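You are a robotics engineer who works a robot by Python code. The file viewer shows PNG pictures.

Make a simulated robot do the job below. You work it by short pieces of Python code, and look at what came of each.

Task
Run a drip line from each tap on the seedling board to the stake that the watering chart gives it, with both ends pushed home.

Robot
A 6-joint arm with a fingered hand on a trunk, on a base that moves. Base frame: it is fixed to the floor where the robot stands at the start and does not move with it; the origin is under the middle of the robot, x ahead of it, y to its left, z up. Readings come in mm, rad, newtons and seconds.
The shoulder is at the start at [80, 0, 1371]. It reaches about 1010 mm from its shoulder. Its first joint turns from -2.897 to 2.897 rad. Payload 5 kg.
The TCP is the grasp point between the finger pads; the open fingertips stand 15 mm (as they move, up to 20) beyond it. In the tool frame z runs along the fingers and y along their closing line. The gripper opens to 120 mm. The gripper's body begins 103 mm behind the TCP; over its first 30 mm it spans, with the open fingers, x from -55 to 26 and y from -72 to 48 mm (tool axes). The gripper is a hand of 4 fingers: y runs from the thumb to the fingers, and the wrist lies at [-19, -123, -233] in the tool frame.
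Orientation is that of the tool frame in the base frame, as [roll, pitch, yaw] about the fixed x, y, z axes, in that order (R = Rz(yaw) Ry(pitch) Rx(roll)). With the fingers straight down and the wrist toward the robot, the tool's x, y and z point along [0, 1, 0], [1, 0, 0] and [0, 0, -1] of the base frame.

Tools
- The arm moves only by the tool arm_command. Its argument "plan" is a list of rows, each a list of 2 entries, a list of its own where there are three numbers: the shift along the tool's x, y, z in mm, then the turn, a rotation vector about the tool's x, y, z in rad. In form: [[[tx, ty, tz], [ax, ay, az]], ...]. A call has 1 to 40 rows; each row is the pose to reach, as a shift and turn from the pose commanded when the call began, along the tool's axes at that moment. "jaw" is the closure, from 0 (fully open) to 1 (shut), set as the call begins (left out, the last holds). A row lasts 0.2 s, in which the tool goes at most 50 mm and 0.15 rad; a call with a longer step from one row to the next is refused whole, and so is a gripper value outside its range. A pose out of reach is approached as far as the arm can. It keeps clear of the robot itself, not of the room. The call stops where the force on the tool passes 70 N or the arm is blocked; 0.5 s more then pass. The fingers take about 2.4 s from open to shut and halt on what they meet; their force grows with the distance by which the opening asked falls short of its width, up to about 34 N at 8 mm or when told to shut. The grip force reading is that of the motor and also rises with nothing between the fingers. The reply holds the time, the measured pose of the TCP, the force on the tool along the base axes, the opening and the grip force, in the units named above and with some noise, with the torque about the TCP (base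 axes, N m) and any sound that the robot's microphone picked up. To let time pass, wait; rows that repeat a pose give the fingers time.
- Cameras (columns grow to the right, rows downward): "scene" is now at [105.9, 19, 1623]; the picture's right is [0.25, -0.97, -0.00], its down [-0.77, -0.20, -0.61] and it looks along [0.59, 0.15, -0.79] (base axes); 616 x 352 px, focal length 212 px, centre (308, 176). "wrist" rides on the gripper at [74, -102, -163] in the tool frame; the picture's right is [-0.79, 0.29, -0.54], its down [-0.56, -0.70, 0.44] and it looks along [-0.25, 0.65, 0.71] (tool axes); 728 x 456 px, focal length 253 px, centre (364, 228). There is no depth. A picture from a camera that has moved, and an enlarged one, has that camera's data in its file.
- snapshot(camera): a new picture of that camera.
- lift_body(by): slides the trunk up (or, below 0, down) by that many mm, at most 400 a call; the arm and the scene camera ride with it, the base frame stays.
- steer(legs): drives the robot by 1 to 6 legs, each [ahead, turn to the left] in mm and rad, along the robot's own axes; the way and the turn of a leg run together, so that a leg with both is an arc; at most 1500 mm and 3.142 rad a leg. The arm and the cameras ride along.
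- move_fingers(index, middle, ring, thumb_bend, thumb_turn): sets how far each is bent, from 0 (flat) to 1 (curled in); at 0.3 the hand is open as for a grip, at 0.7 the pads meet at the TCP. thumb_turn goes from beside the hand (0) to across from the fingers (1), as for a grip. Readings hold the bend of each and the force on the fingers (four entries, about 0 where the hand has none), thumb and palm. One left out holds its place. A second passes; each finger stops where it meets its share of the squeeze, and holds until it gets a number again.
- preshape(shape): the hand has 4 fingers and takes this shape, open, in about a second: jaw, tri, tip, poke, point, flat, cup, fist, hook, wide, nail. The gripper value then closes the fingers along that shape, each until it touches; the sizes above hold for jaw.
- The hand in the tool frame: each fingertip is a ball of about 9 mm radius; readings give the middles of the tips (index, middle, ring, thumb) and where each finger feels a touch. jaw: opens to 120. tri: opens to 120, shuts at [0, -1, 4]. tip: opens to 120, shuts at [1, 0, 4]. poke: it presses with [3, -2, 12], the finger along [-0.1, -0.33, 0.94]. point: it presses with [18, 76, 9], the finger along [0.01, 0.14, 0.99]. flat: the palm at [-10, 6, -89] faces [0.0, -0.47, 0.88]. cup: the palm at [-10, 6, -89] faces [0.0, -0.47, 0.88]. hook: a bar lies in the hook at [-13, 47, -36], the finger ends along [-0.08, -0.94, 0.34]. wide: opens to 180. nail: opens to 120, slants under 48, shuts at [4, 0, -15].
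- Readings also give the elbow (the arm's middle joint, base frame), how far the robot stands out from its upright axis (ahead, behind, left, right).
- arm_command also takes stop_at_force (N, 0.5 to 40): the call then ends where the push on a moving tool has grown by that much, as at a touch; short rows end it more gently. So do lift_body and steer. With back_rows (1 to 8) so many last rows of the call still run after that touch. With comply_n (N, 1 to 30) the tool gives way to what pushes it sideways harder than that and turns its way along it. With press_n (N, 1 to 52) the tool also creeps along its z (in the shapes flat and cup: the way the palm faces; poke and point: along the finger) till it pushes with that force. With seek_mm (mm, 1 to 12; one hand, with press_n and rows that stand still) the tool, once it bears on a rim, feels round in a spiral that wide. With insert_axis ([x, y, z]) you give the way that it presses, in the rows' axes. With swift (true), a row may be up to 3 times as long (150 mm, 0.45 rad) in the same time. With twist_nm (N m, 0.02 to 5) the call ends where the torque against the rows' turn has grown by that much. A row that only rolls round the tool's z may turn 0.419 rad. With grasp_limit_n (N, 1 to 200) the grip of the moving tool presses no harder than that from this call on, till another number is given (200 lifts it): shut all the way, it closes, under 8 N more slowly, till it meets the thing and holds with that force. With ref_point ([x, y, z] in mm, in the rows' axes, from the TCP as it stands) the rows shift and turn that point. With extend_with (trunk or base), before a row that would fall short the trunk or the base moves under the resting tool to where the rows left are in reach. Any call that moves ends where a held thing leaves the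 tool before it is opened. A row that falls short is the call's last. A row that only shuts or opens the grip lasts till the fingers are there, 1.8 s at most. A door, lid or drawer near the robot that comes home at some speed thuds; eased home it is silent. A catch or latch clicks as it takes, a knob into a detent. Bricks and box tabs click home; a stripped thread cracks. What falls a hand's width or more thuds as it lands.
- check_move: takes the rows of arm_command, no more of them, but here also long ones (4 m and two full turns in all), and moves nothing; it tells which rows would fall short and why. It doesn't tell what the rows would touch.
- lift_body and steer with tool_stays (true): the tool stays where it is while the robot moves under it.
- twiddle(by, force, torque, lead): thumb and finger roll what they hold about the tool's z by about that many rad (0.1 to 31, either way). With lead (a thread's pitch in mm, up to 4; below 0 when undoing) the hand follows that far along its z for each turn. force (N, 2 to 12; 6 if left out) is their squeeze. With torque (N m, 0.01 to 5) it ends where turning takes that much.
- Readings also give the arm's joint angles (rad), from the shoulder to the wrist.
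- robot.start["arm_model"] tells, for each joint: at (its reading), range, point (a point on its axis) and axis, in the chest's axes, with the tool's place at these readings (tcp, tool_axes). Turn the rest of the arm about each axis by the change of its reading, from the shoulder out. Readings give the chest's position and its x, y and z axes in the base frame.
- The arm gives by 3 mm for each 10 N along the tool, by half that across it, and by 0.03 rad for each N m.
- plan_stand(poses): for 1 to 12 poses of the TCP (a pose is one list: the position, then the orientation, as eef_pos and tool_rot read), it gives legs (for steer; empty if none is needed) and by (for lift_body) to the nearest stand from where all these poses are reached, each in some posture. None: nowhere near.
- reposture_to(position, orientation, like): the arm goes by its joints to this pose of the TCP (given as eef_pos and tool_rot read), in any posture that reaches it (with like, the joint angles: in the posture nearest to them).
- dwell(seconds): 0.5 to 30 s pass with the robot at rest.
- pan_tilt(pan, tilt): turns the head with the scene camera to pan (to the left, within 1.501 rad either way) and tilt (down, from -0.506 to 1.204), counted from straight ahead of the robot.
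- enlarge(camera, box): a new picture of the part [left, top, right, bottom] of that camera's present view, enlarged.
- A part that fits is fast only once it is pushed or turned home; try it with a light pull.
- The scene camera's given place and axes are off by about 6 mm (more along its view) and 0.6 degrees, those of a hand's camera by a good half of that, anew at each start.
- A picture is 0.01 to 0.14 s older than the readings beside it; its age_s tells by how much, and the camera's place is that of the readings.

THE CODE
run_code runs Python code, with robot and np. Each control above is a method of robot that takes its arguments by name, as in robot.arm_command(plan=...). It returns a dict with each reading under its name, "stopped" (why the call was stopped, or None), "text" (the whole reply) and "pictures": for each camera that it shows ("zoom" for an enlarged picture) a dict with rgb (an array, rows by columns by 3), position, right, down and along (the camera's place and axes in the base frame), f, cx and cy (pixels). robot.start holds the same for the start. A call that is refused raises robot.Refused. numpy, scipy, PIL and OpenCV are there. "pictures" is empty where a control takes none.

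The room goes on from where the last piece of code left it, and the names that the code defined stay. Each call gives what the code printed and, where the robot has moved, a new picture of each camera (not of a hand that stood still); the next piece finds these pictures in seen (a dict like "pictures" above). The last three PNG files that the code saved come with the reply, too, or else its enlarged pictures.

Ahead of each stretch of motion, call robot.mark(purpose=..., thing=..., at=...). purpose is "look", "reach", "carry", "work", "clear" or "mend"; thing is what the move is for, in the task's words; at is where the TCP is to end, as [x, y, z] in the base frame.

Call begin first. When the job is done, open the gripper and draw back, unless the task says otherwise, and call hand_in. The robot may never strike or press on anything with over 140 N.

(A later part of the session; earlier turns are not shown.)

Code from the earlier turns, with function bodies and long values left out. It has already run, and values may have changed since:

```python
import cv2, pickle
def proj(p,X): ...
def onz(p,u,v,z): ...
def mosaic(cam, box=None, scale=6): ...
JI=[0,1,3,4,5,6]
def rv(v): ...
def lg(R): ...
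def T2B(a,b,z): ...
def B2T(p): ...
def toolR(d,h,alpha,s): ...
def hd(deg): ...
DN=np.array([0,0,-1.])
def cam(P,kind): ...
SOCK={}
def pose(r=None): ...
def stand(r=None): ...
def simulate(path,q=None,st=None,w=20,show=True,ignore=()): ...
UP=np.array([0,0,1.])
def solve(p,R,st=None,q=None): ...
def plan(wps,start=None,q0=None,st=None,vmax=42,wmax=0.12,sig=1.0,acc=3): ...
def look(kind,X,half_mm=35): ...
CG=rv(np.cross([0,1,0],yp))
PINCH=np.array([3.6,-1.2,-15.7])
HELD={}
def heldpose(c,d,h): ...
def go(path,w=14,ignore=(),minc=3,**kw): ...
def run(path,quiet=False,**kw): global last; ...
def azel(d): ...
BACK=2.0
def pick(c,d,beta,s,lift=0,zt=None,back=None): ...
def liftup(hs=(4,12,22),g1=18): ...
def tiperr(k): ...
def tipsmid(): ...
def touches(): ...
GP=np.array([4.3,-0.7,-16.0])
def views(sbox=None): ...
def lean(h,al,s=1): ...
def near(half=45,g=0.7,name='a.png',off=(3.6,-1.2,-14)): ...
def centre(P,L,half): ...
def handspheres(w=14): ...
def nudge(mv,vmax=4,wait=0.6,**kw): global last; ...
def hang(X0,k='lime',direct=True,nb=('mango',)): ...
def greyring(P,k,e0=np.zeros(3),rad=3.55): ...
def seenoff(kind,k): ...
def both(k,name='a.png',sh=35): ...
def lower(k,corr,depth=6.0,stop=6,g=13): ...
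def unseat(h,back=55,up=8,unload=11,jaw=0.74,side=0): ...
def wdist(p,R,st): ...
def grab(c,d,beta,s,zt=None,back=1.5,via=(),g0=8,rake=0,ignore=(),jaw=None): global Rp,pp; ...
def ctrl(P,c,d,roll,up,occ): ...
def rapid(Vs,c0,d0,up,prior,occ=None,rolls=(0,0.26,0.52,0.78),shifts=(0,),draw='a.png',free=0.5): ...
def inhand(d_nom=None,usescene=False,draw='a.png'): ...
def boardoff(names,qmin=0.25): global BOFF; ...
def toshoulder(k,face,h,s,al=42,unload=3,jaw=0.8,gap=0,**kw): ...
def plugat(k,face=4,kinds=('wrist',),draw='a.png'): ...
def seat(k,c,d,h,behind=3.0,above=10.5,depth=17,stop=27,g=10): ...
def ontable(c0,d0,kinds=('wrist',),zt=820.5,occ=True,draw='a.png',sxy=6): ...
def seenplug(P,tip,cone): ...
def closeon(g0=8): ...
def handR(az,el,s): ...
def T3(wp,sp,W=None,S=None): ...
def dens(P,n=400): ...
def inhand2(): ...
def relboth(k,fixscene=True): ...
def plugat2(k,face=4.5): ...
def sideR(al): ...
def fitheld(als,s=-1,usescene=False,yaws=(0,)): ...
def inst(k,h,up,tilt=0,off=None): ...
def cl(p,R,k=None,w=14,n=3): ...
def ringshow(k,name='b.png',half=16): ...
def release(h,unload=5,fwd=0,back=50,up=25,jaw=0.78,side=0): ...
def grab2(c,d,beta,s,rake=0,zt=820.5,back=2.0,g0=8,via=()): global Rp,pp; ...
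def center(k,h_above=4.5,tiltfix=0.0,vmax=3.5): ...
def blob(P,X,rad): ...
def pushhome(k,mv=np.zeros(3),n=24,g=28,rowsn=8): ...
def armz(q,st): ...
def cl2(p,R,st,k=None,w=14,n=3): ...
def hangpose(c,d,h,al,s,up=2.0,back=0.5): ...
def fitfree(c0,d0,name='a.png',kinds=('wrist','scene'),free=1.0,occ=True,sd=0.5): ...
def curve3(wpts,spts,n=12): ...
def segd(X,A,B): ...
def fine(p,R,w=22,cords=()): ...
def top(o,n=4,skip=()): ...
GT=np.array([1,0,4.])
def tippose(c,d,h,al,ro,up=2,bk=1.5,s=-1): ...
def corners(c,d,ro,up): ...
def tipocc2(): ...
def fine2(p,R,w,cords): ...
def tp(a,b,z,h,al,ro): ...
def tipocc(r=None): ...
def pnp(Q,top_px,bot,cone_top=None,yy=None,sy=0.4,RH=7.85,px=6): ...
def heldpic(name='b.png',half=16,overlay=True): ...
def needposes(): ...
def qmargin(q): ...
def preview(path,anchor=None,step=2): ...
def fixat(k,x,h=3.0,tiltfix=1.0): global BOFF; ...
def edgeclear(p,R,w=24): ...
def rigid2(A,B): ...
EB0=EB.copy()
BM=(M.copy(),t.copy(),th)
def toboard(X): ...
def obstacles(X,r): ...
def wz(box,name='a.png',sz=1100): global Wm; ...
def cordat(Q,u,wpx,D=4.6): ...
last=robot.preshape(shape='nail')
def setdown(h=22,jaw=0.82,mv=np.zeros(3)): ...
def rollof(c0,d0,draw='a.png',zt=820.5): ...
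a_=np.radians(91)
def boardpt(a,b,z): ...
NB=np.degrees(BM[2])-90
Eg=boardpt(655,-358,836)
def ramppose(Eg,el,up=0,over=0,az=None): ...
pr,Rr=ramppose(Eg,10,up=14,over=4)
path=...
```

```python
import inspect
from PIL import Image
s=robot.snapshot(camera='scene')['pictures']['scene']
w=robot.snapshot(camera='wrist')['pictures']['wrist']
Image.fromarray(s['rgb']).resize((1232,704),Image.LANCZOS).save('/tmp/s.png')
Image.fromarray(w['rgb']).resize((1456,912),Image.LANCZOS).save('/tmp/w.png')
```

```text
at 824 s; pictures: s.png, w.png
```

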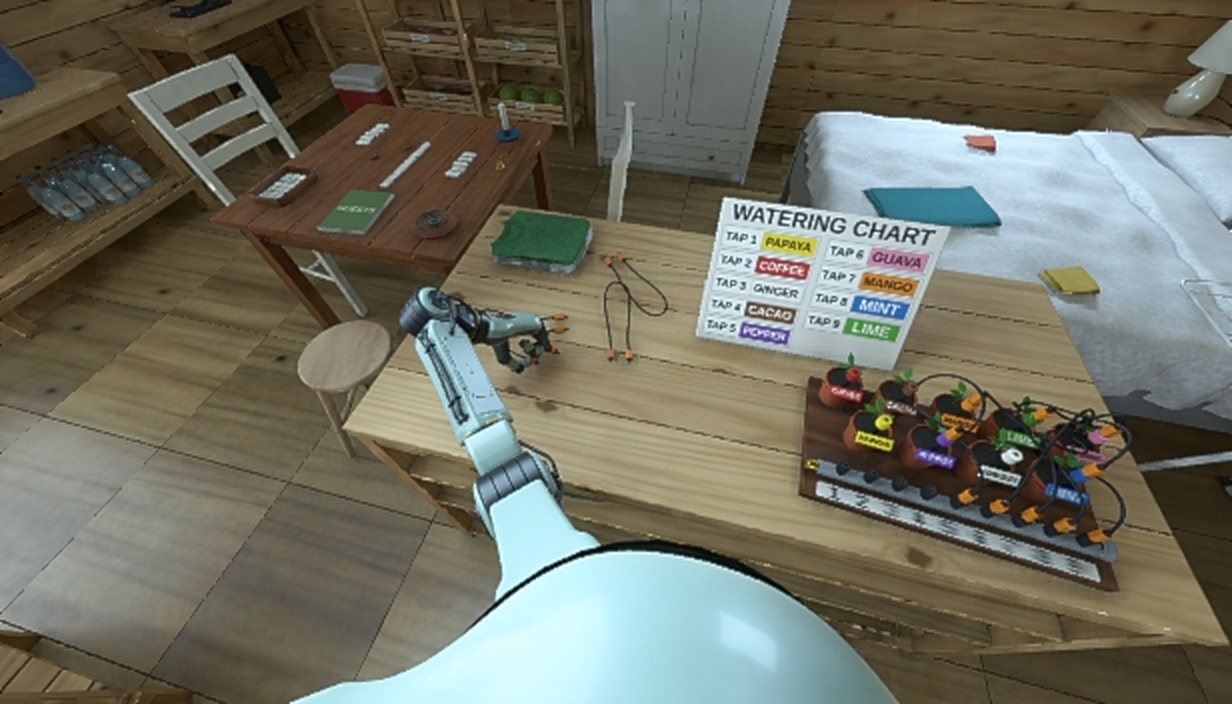

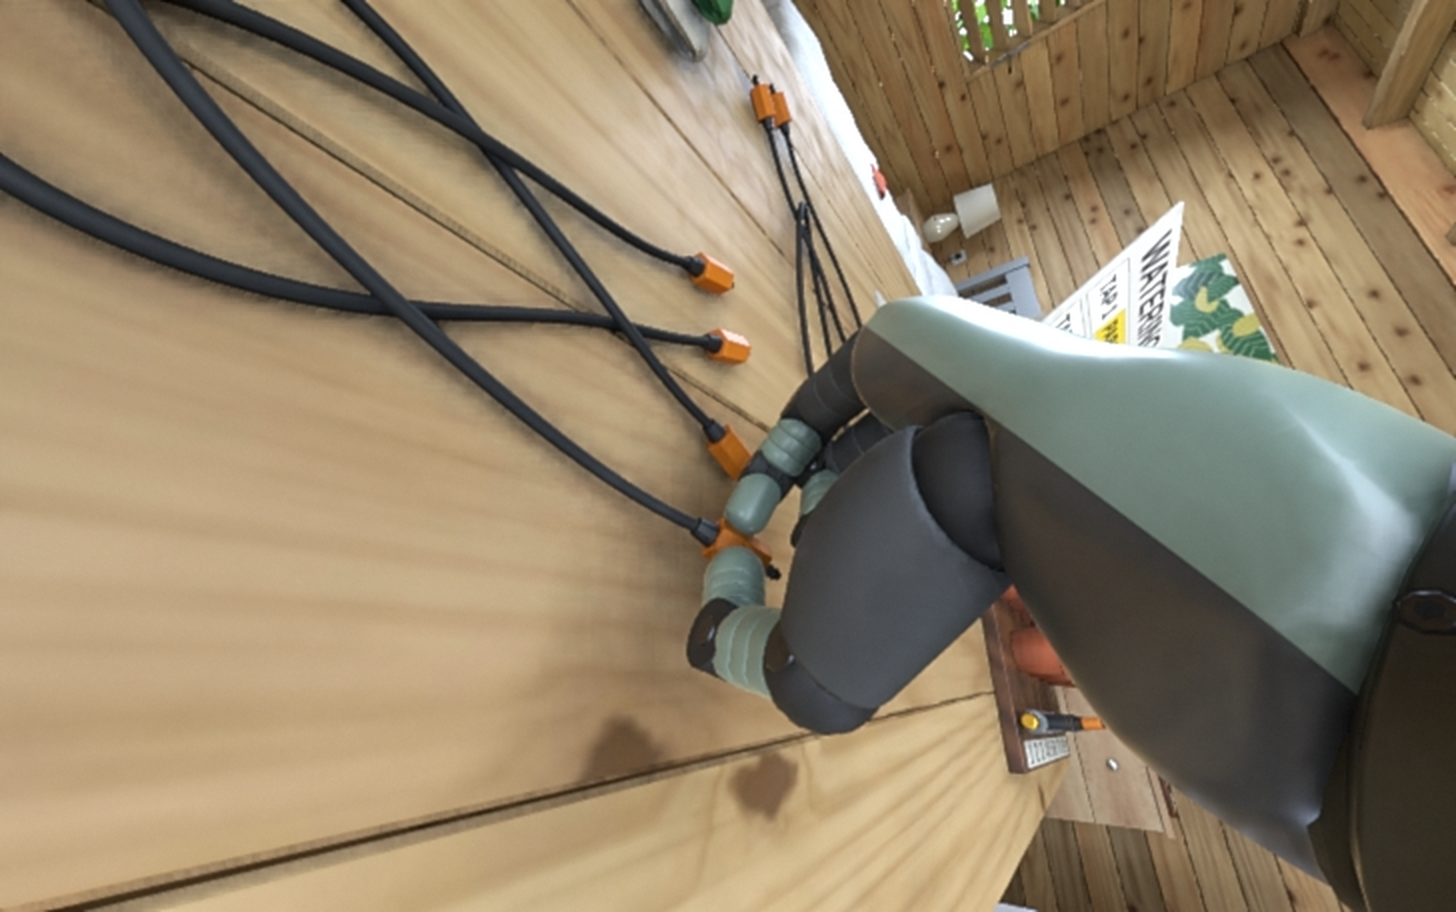

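```python
print(PINCH,GP,GT,CG,BACK,NB,JI)
for a in (615,625,635,645,655):
    E=boardpt(a,-358,836)
    print('a',a,B2T(E))
    for el in (12,16,20,24):
        p,R=ramppose(E,el); print('   el',el,'beta %.0f'%(90+azel(R[:,2])[1]),cl2(p,R,stand(),w=14),cl2(p,R,stand(),w=26)[1])
```

```text
[  3.6  -1.2 -15.7] [  4.3  -0.7 -16. ] [1. 0. 4.] [[ 1.    0.03 -0.  ]
 [-0.03  1.   -0.03]
 [-0.    0.03  1.  ]] 2.0 -95.17358472216311 [0, 1, 3, 4, 5, 6]
a 615 [ 653.07 -375.96  836.  ]
   el 12 beta 11 (array([ 0.5 ,  0.08,  2.03,  0.09, -1.44, -0.45]), [('board', 7.1), ('table', 8.8), ('pipe', 11.0)]) [('board', 7.0), ('table', 8.8), ('pipe', 11.1)]
   el 16 beta 15 (array([ 0.47,  0.06,  2.04,  0.02, -1.4 , -0.45]), [('board', 6.7), ('table', 7.3), ('pipe', 11.3)]) [('board', 6.6), ('table', 7.3), ('pipe', 11.5)]
   el 20 beta 19 (array([ 0.43,  0.05,  2.04, -0.06, -1.37, -0.45]), [('table', 5.9), ('board', 6.2), ('pipe', 11.6)]) [('table', 5.8), ('board', 6.1), ('pipe', 11.7)]
   el 24 beta 23 (array([ 0.39,  0.03,  2.04, -0.13, -1.33, -0.45]), [('table', 4.5), ('board', 5.8), ('pipe', 11.7)]) [('table', 4.4), ('board', 5.6), ('pipe', 11.8)]
a 625 [ 663.03 -376.86  836.  ]
   el 12 beta 11 (array([ 0.49,  0.1 ,  2.  ,  0.09, -1.43, -0.44]), [('board', 7.1), ('table', 8.8), ('pipe', 12.0)]) [('board', 7.0), ('table', 8.8), ('pipe', 11.2)]
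   el 16 beta 15 (array([ 0.46,  0.09,  2.01,  0.01, -1.4 , -0.44]), [('board', 6.7), ('table', 7.3), ('pipe', 12.3)]) [('board', 6.6), ('table', 7.3), ('pipe', 11.5)]
   el 20 beta 19 (array([ 0.42,  0.07,  2.02, -0.06, -1.36, -0.44]), [('table', 5.9), ('board', 6.2), ('pipe', 12.5)]) [('table', 5.8), ('board', 6.1), ('pipe', 11.7)]
   el 24 beta 23 (array([ 0.39,  0.05,  2.02, -0.14, -1.33, -0.44]), [('table', 4.5), ('board', 5.8), ('pipe', 12.7)]) [('table', 4.4), ('board', 5.6), ('pipe', 11.8)]
a 635 [ 672.99 -377.77  836.  ]
   el 12 beta 11 (array([ 0.48,  0.12,  1.97,  0.08, -1.43, -0.43]), [('board', 7.1), ('table', 8.8), ('pot coffee', 11.1)]) [('board', 7.0), ('table', 8.8), ('pot coffee', 11.1)]
   el 16 beta 15 (array([ 0.45,  0.11,  1.98,  0.01, -1.39, -0.43]), [('board', 6.7), ('table', 7.3), ('pot coffee', 12.6)]) [('board', 6.6), ('table', 7.3), ('pot coffee', 12.6)]
   el 20 beta 19 (array([ 0.41,  0.09,  1.99, -0.07, -1.36, -0.43]), [('table', 5.9), ('board', 6.2), ('pot coffee', 14.5)]) [('table', 5.8), ('board', 6.1), ('pipe', 14.1)]
   el 24 beta 23 (array([ 0.38,  0.08,  1.99, -0.14, -1.32, -0.43]), [('table', 4.5), ('board', 5.8), ('pot coffee', 16.9)]) [('table', 4.4), ('board', 5.6), ('pipe', 14.2)]
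a 645 [ 682.94 -378.67  836.  ]
   el 12 beta 11 (array([ 0.47,  0.14,  1.95,  0.07, -1.42, -0.42]), [('pot coffee', 1.8), ('board', 7.1), ('table', 8.8)]) [('pot coffee', 1.8), ('board', 7.0), ('table', 8.8)]
   el 16 beta 15 (array([ 0.44,  0.13,  1.96,  0.  , -1.39, -0.43]), [('pot coffee', 4.1), ('board', 6.7), ('table', 7.3)]) [('pot coffee', 4.1), ('board', 6.6), ('table', 7.3)]
   el 20 beta 19 (array([ 0.4 ,  0.11,  1.96, -0.07, -1.35, -0.43]), [('table', 5.9), ('board', 6.2), ('pot coffee', 6.9)]) [('table', 5.8), ('board', 6.1), ('pot coffee', 6.9)]
   el 24 beta 23 (array([ 0.37,  0.1 ,  1.96, -0.15, -1.32, -0.42]), [('table', 4.5), ('board', 5.8), ('pot coffee', 10.1)]) [('table', 4.4), ('board', 5.6), ('pot coffee', 10.1)]
a 655 [ 692.9  -379.57  836.  ]
   el 12 beta 11 (array([ 0.46,  0.17,  1.92,  0.07, -1.41, -0.41]), [('pot coffee', -5.5), ('board', 7.1), ('table', 8.8)]) [('pot coffee', -5.5), ('board', 7.0), ('table', 8.8)]
   el 16 beta 15 (array([ 0.43,  0.15,  1.93, -0.  , -1.38, -0.42]), [('pot coffee', -1.7), ('board', 6.7), ('table', 7.3)]) [('pot coffee', -1.7), ('board', 6.6), ('table', 7.3)]
   el 20 beta 19 (array([ 0.4 ,  0.13,  1.93, -0.08, -1.35, -0.42]), [('pot coffee', 2.3), ('table', 5.9), ('board', 6.2)]) [('pot coffee', 2.3), ('table', 5.8), ('board', 6.1)]
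   el 24 beta 23 (array([ 0.36,  0.12,  1.94, -0.15, -1.31, -0.42]), [('table', 4.5), ('pot coffee', 5.7), ('board', 5.8)]) [('table', 4.4), ('board', 5.6), ('pot coffee', 5.7)]
at 824 s; pictures: none, as the robot has not moved
```

```python
Eg=boardpt(633,-358,836)
pe,Re=ramppose(Eg,15,up=9,over=-1)
path=plan([(T2B(668,110,862),None),(T2B(648,-60,872),None),(T2B(660,-260,868),None),(pe,Re,'j')],vmax=36,wmax=0.1,sig=1.0)
preview(path,step=3)
robot.mark(purpose='carry',thing='drip line end (to the board edge, for a better grip)',at=pe.round().tolist())
go(path+[path[-1]],w=14,grasp_limit_n=22)
touches()
W,Sm=views([200,130,520,290])
```

```text
[703. 173. 840.] wrist [ 611.  286. 1060.] low 842  barb [-115.   21.] [-0.81  0.57  1.3  -0.8  -1.85  0.9 ]
[672. 104. 859.] wrist [ 550.  164. 1086.] low 863  barb [-108.   10.] [-0.72  0.28  1.85 -0.68 -1.79  0.72]
[656.   3. 868.] wrist [ 526.   42. 1095.] low 873  barb [-102.    8.] [-0.51  0.1   2.13 -0.53 -1.71  0.47]
[651. -99. 871.] wrist [ 520.  -60. 1097.] low 875  barb [-100.    9.] [-0.24  0.    2.25 -0.38 -1.63  0.23]
[ 657. -201.  869.] wrist [ 527. -154. 1094.] low 873  barb [-99.  12.] [ 0.04 -0.    2.25 -0.23 -1.55 -0.02]
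[ 665. -302.  854.] wrist [ 540. -248. 1080.] low 857  barb [-97.  14.] [ 0.31  0.05  2.14 -0.07 -1.48 -0.27]
[ 674. -366.  833.] wrist [ 555. -314. 1063.] low 837  barb [-95.  15.] [ 0.46  0.12  2.    0.03 -1.43 -0.43]
[ 674. -366.  833.] wrist [ 555. -314. 1063.] low 837  barb [-95.  15.] [ 0.46  0.12  2.    0.03 -1.43 -0.43]
rows 20 ikerr 0.0 margin 0.16 dq 0.22 min|j6| 1.43 wd 643 qend [ 0.46  0.12  2.    0.03 -1.43 -0.43] [('board', (9, 18)), ('pipe', (16, 18)), ('table', (17, 19)), ('pot coffee', (17, 19))]
t 828.5 T [ 671.74 -366.15  835.97] F [-0.3, 0.6, -0.4] Tq [0.03, -0.05, -0.01] w 5.6 gf 10.2 ff [11.6, 0.0, 0.1, 0.0, 10.5, 0.0] tips [5.2, 10.6, -14.4] [4.1, -15.3, -16.2] q [0.45, 0.122, 0.0, 2.009, 0.016, -1.443, -0.429] stop: None
   > touch: [[2.4, 4.3, -8.9], -, -, [1.7, -8.9, -10.3]]
   > joints allow a turn about the tool's z of: [1.92, -1.222]
   miss [-1.93  0.12  2.73] [-0.36  0.17 -0.06]
   touch offsets [-2.8 -6.3  5.5] [-2.4  6.4  5.9]
at 829 s; pictures: scene, wrist, w.png, s.png
```

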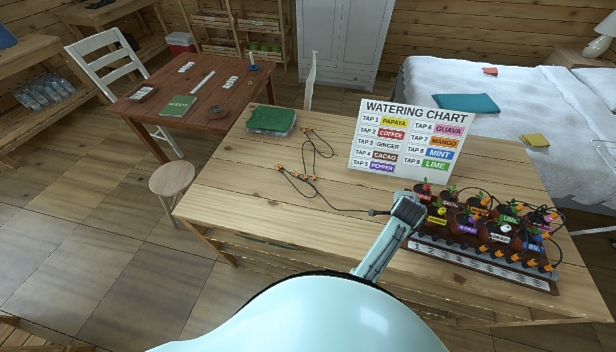

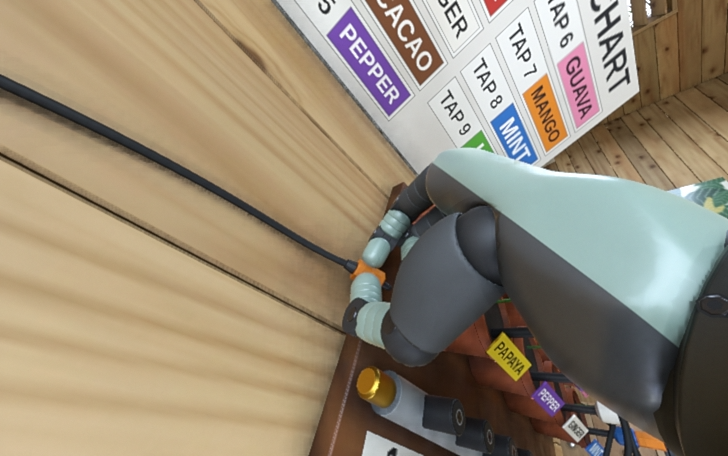

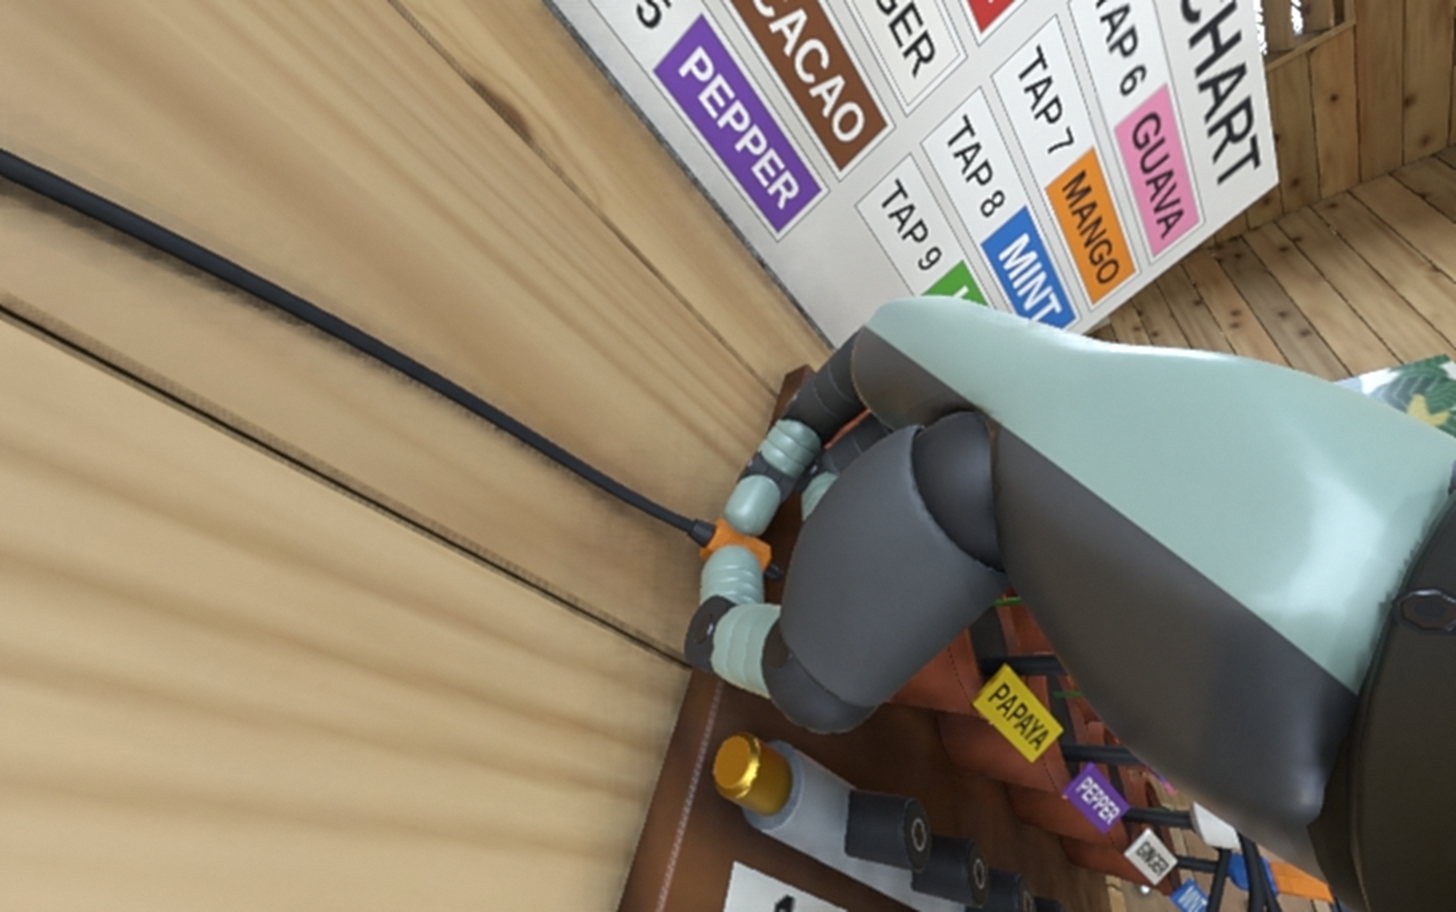

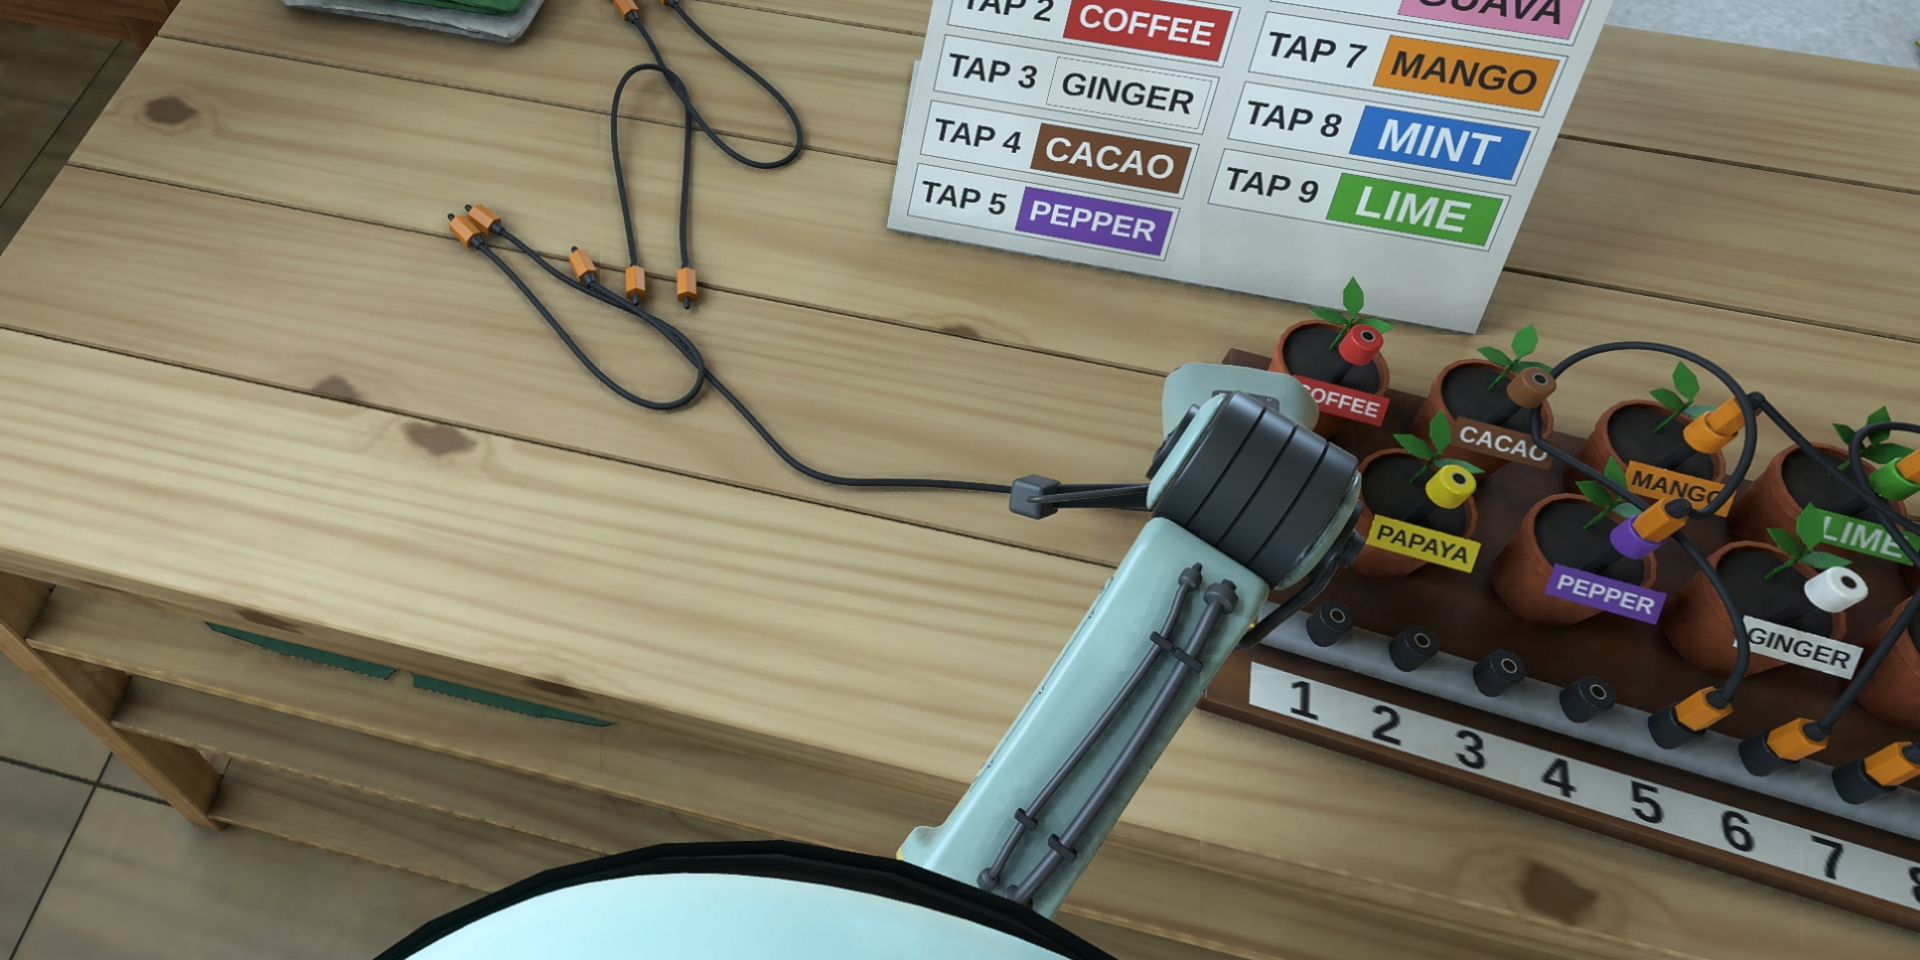

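```python
p,R=pose();fitheld([91])
c=p+R@HELD['c'];d=R@HELD['d'];print(B2T(c),azel(d),'tip',B2T(c+20*d))
P=cam(mosaic('wrist',[290,160,440,456],5),'wrist');im=P['rgb'].copy()
for z in (820,836):
    for a in np.arange(520,778,6):
        u=proj(P,boardpt(a,-358,z));cv2.circle(im,(int(u[0]),int(u[1])),2,(0,255,0),-1)
Image.fromarray(im).save('b.png')
Pz=look('scene',T2B(760,50,822),110);Image.fromarray(Pz['rgb']).resize((1848,1056),Image.LANCZOS).save('c.png')
```

```text
[np.float64(0.54)] held c [  2.15  -2.12 -11.27] rel. tips [-2.5   0.23  4.03] alpha -99.6 yaw -2.3 roll 5 score 0.71 off [0. 0.] tip [-17.55  -2.91 -14.61]
[ 670.18 -361.02  846.33] (np.float64(-99.0), np.float64(24.2)) tip [ 667.31 -379.03  854.53]
at 829 s; pictures: a.png, b.png, c.png
```

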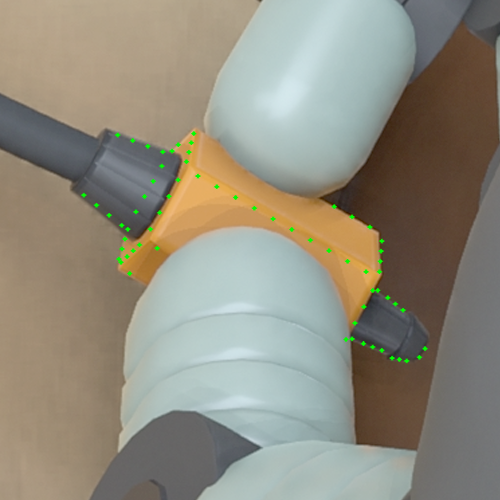

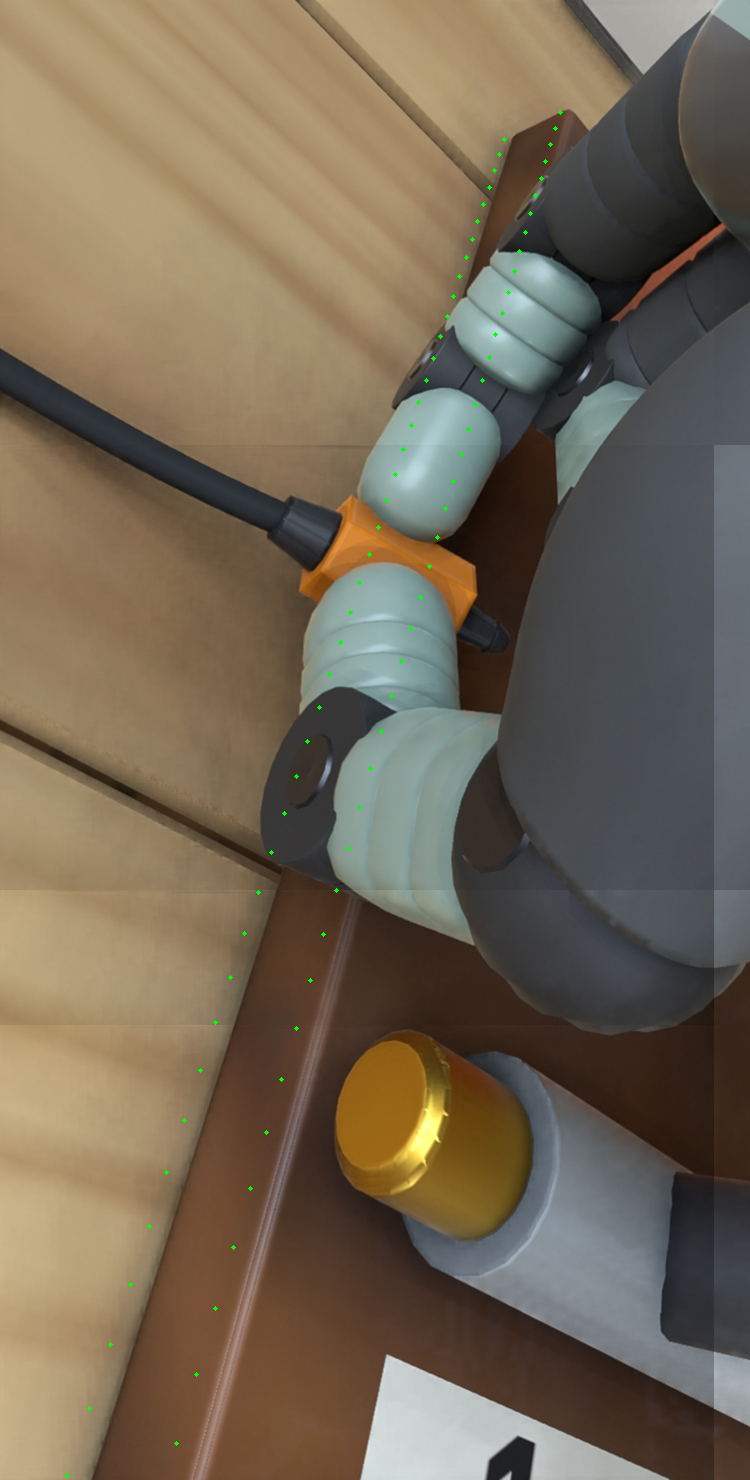

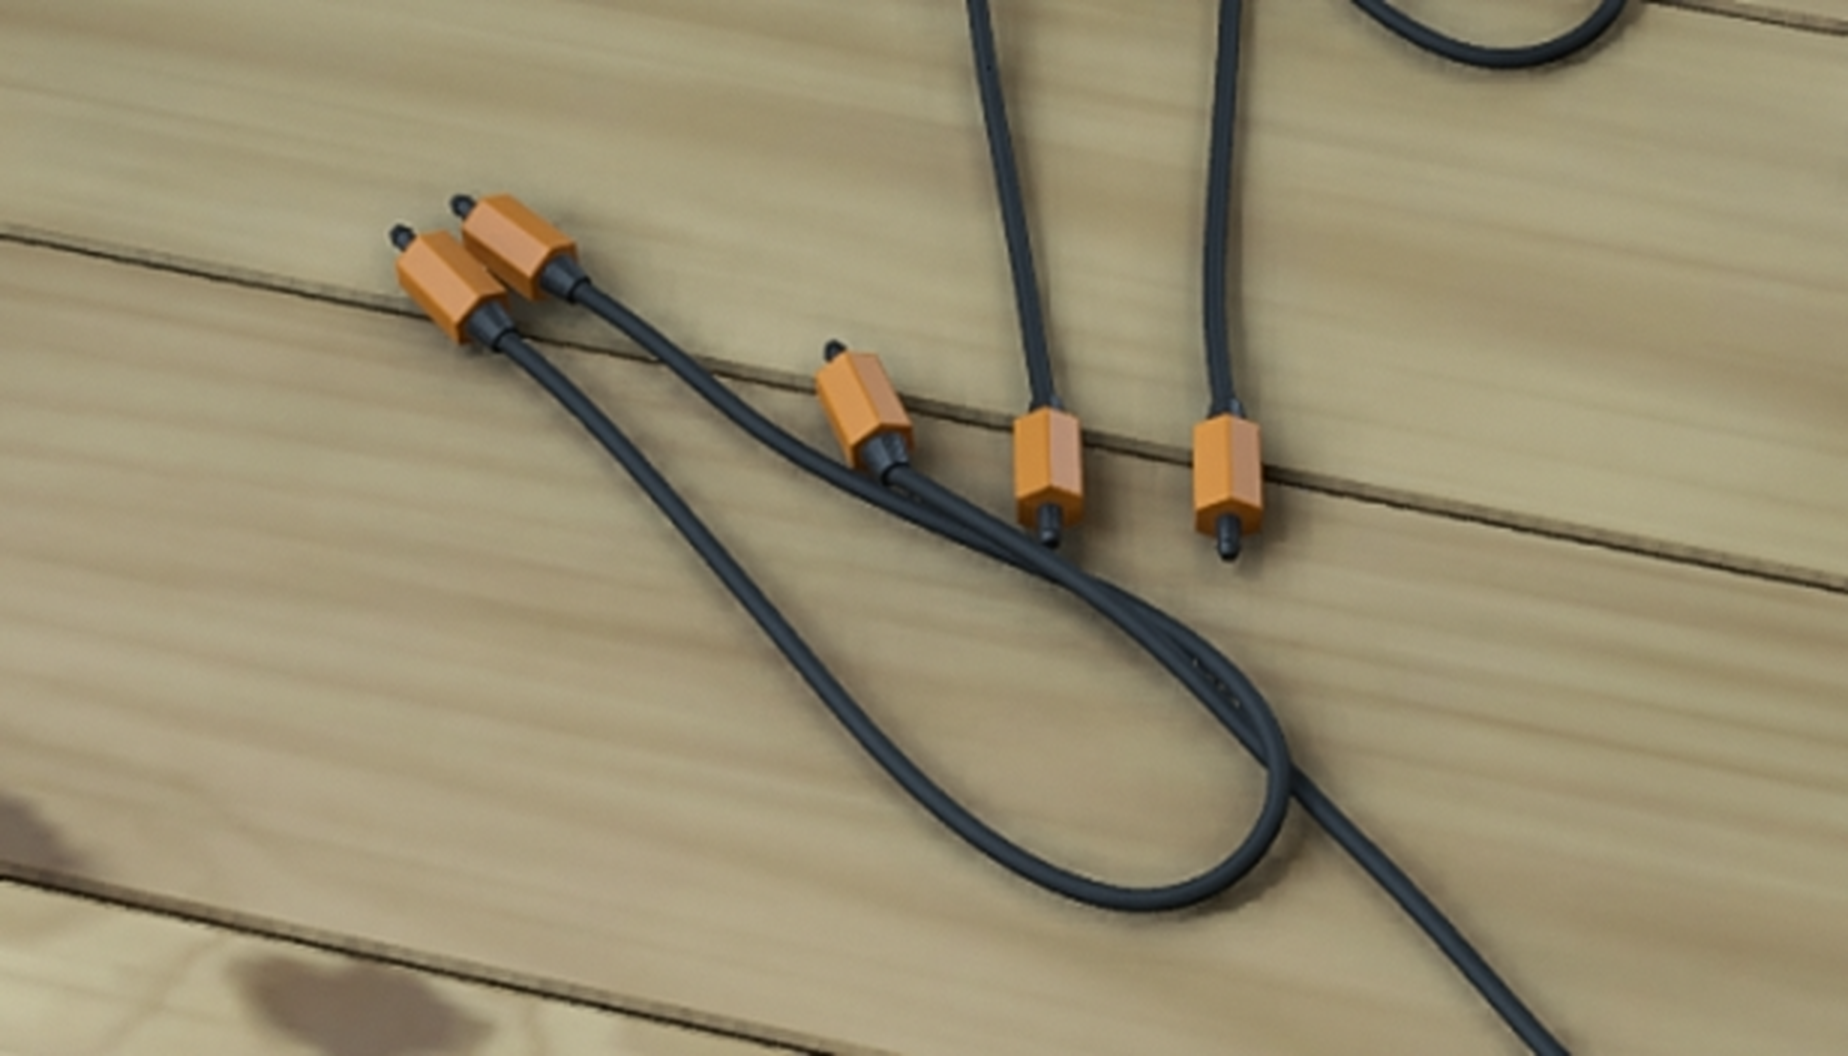

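```python
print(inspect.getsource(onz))
for u in ((200,1478),(353,900),(569,112)): print('top',B2T(onz(P,np.array(u,float),836)),B2T(toboard(onz(P,np.array(u,float),836)[None]))) 
for u in ((93,1478),(281,872),(513,137)): print('bot',B2T(onz(P,np.array(u,float),820)),B2T(toboard(onz(P,np.array(u,float),820)[None])))
for k in ('t1','t2'):
    Pw=look('wrist',SOCK[k],25);e=greyring(Pw,k,np.zeros(3));print(k,B2T(e[0]),e[1:])
```

```text
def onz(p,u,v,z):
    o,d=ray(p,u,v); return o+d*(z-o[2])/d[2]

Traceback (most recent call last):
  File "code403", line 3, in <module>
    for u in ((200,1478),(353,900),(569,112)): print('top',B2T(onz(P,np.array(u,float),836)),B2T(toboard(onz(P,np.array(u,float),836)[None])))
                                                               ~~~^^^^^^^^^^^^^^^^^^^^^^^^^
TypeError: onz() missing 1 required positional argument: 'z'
at 829 s; pictures: none, as the robot has not moved
```

```python
for u in ((200,1478),(353,900),(569,112)): X=onz(P,*u,836);print('top',B2T(X),B2T(toboard(X[None])[0])) 
for u in ((93,1478),(281,872),(513,137)): X=onz(P,*u,820);print('bot',B2T(X),B2T(toboard(X[None])[0]))
for k in ('t1','t2'):
    Pw=look('wrist',SOCK[k],25);e=greyring(Pw,k,np.zeros(3));print(k,B2T(e[0]),e[1:])
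```

```text
top [ 567.96 -372.93  836.  ] [ 529.97 -362.66  836.  ]
top [ 630.05 -377.47  836.  ] [ 592.22 -361.58  836.  ]
top [ 812.5  -393.09  836.  ] [ 775.32 -360.69  836.  ]
bot [ 564.53 -371.61  820.  ] [ 526.43 -361.65  820.  ]
bot [ 634.2  -377.16  820.  ] [ 596.32 -360.89  820.  ]
bot [ 812.59 -392.56  820.  ] [ 775.37 -360.15  820.  ]
t1 [-1.43 -2.99  0.  ] (np.float64(1.0), np.float64(3.2536257917818965))
t2 [-1.28 -3.33  0.  ] (np.float64(1.0), np.float64(3.2364144320527055))
at 829 s; pictures: 2968_zoom.png, 2970_zoom.png
```

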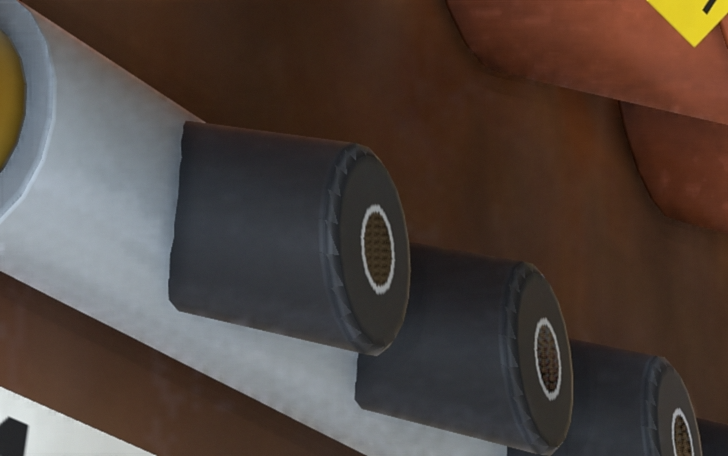

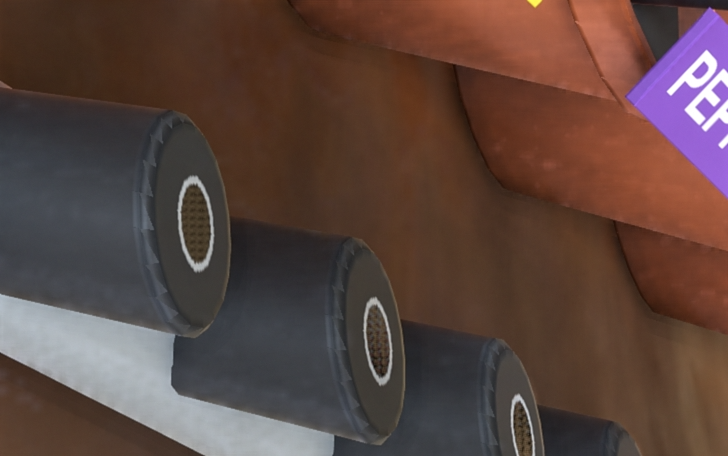

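```python
Eg=boardpt(633,-361.5,836)
p1,R1=ramppose(Eg,18,up=5,over=0.5);p2,R2=ramppose(Eg,18,up=0.3,over=0.5)
print(cl2(p2,R2,stand(),w=14),cl2(p2,R2,stand(),w=26))
path=plan([(p1,R1),(p2,R2)],vmax=4,wmax=0.04,sig=0.4)
robot.mark(purpose='carry',thing='drip line end (barb onto the board edge)',at=p2.round().tolist())
go(path+[path[-1]]*2,w=14,minc=0,grasp_limit_n=12)
p,R=pose();fitheld([97]);c=p+R@HELD['c'];d=R@HELD['d'];print(B2T(c),azel(d),'barb mid',B2T(toboard((c+15*d)[None])[0]))
```

```text
(array([ 0.54,  0.15,  1.95,  0.18, -1.46, -0.51]), [('board', 1.5), ('pipe', 5.6), ('table', 7.8)]) (array([ 0.54,  0.15,  1.95,  0.18, -1.46, -0.51]), [('board', 1.4), ('pipe', 4.4), ('table', 7.8)])
rows 9 ikerr 0.0 margin 0.54 dq 0.04 min|j6| 1.44 wd 488 qend [ 0.54  0.15  1.95  0.18 -1.46 -0.51] [('board', (2, 8)), ('pipe', (6, 8)), ('table', (8, 8)), ('pot coffee', (9, 8))]
t 830.6 T [ 674.46 -370.02  825.53] F [-1.4, 3.3, 4.9] Tq [-0.05, -0.01, 0.0] w 7.0 gf 11.6 ff [13.3, 0.0, 0.0, 0.1, 14.0, 0.0] tips [6.6, 11.1, -15.2] [4.1, -15.3, -16.2] q [0.532, 0.15, 0.0, 1.95, 0.178, -1.461, -0.496] stop: None
   > mean force: [-1.46, 3.25, 4.98]
   > touch: [[6.9, 4.8, -8.8], -, -, [5.9, -9.0, -11.5]]
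   > joints allow a turn about the tool's z of: [1.92, -1.222]
   miss [0.64 0.73 2.27] [-0.02 -0.45 -0.38]
[np.float64(0.52)] held c [  3.91  -0.26 -16.  ] rel. tips [-1.44  1.84 -0.3 ] alpha -112.9 yaw -0.2 roll 56 score 0.52 off [0. 0.] tip [-14.51  -0.33 -23.78]
[ 674.54 -363.77  840.77] (np.float64(-93.6), np.float64(31.4)) barb mid [ 635.65 -356.72  848.59]
at 833 s; pictures: scene, wrist, a.png
```

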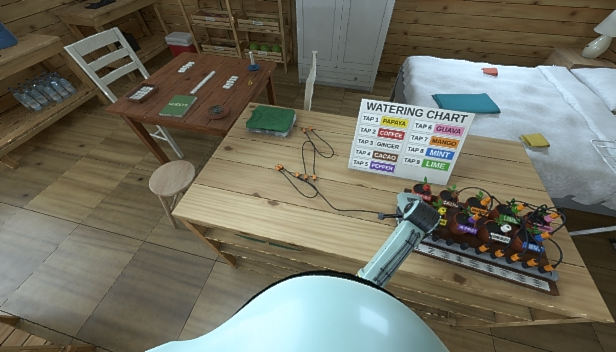

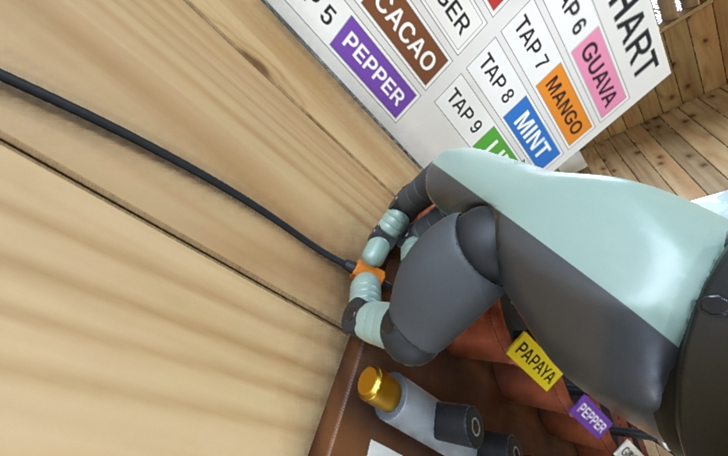

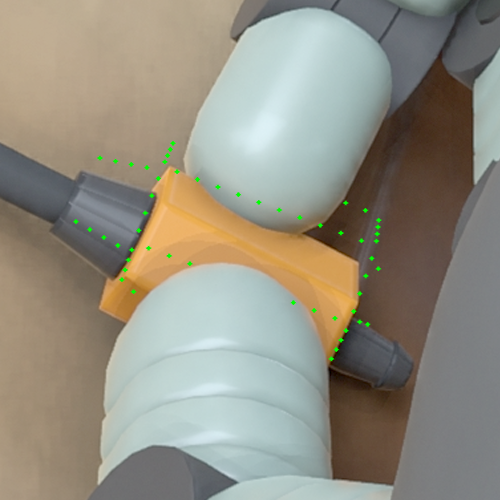

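```python
p,R=pose();m=(np.array(last['fingertips'][0])+last['fingertips'][3])/2
V=look('wrist',p+R@m,30);res=[]
for al in (85,92,100):
  for dz in (2.5,4.5):
   for dx in (-2,0.5):
    d0=np.array([-np.sin(np.radians(al)),0,np.cos(np.radians(al))]);c0=m+[dx,0.5,dz]
    def prior(c,d):
        e=R.T@(c-p)-m;dt=R.T@d;return np.array([(e[1]-0.7)/0.6,(e[2]-3.5)/2,e[0]/5,dt[1]/0.1,(dt[2])/0.3])
    c,d,ro,sc,off=rapid([V],p+R@c0,R@d0,R[:,2],prior,tipocc(),shifts=(-2,1),free=1.0,draw=None);res.append((sc,c,d,ro))
sc,c,d,ro=max(res,key=lambda t:t[0]);c,d,ro,sc,off=rapid([V],c,d,R[:,2],prior,tipocc(),rolls=(ro,),free=1.0,draw='a.png')
print(sc,R.T@(c-p)-m,R.T@d,B2T(c),azel(d),'barb mid',B2T(toboard((c+15*d)[None])[0]),'face',B2T(toboard((c+11*d)[None])[0]))
```

```text
0.7561958043901522 [-2.45 -0.18  3.77] [-0.97 -0.04 -0.24] [ 672.44 -365.26  836.89] (np.float64(-95.8), np.float64(22.6)) barb mid [ 633.18 -359.44  842.67] face [ 633.22 -355.75  841.13]
at 836 s; pictures: a.png
```

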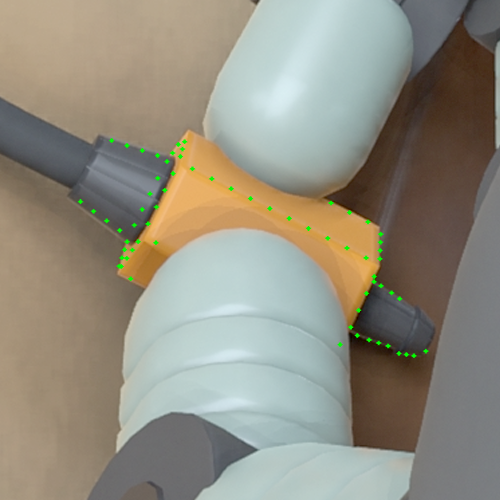

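```python
def leanpose(c,az,beta,back=0):
    R=toolR(hd(az),DN,np.radians(90-beta),-1)@CG.T
    return c-R[:,2]*back-R@PINCH,R
cexp=T2B(672.4,-366,834)
for be in (30,35,40,45):
    ph,Rh=leanpose(cexp,NB,be,0);print(be,cl2(ph,Rh,stand(),w=26),cl2(*leanpose(cexp,NB,be,14),stand(),w=26)[1])
pn,Rn=pose()
ph,Rh=leanpose(cexp,NB,38,15)
robot.mark(purpose='reach',thing='drip line end (new grip at the board edge)',at=ph.round().tolist())
run([(pn+[0,0,u],Rn) for u in (0.5,1.2,1.5,1.5)],jaw=0.80,quiet=True)
pn,Rn=pose();mid=rv(lg(Rh@Rn.T)*0.3)@Rn;pm=tipsmid()+T2B(0,3,9)-mid@PINCH
path=plan([(pm,mid),(ph,Rh)],vmax=10,wmax=0.1,sig=0.6)
go(path+[path[-1]],w=26,minc=0)
W,_=views()
```

```text
30 (array([ 0.34,  0.03,  2.  , -0.25, -1.22, -0.43]), [('board', -0.7), ('table', 2.0), ('pipe', 7.9)]) [('board', 8.7), ('table', 14.2), ('pipe', 14.2)]
35 (array([ 0.3 ,  0.01,  1.99, -0.35, -1.18, -0.42]), [('board', -0.9), ('table', 2.0), ('pipe', 8.1)]) [('board', 9.4), ('table', 13.5), ('pipe', 15.4)]
40 (array([ 0.26, -0.  ,  1.98, -0.45, -1.14, -0.39]), [('board', -1.0), ('table', 2.1), ('pipe', 8.2)]) [('board', 10.2), ('table', 12.8), ('pipe', 16.5)]
45 (array([ 0.22, -0.01,  1.96, -0.56, -1.1 , -0.36]), [('board', -1.0), ('table', 2.2), ('pipe', 8.4)]) [('board', 10.9), ('table', 12.1), ('pipe', 17.5)]
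rows 9 ikerr 0.0 margin 0.54 dq 0.11 min|j6| 1.20 wd 483 qend [ 0.25  0.01  2.01 -0.42 -1.2  -0.4 ] [('board', (3, 0)), ('pipe', (7, 0)), ('pot coffee', (9, 0)), ('table', (11, 0))]
t 841.0 T [ 670.99 -369.99  834.79] F [-1.1, 1.0, -0.5] Tq [-0.03, 0.0, 0.0] w 25.5 gf 0.0 ff [0.0, 0.0, 0.0, 0.1, 0.0, 0.0] tips [3.8, 21.7, -14.7] [2.6, -22.5, -15.8] q [0.255, 0.012, 0.0, 2.016, -0.415, -1.197, -0.41] stop: None
   > joints allow a turn about the tool's z of: [2.094, -1.396]
   miss [-2.22 -0.63 -0.93] [-0.02  0.18  0.31]
at 841 s; pictures: scene, wrist, w.png
```

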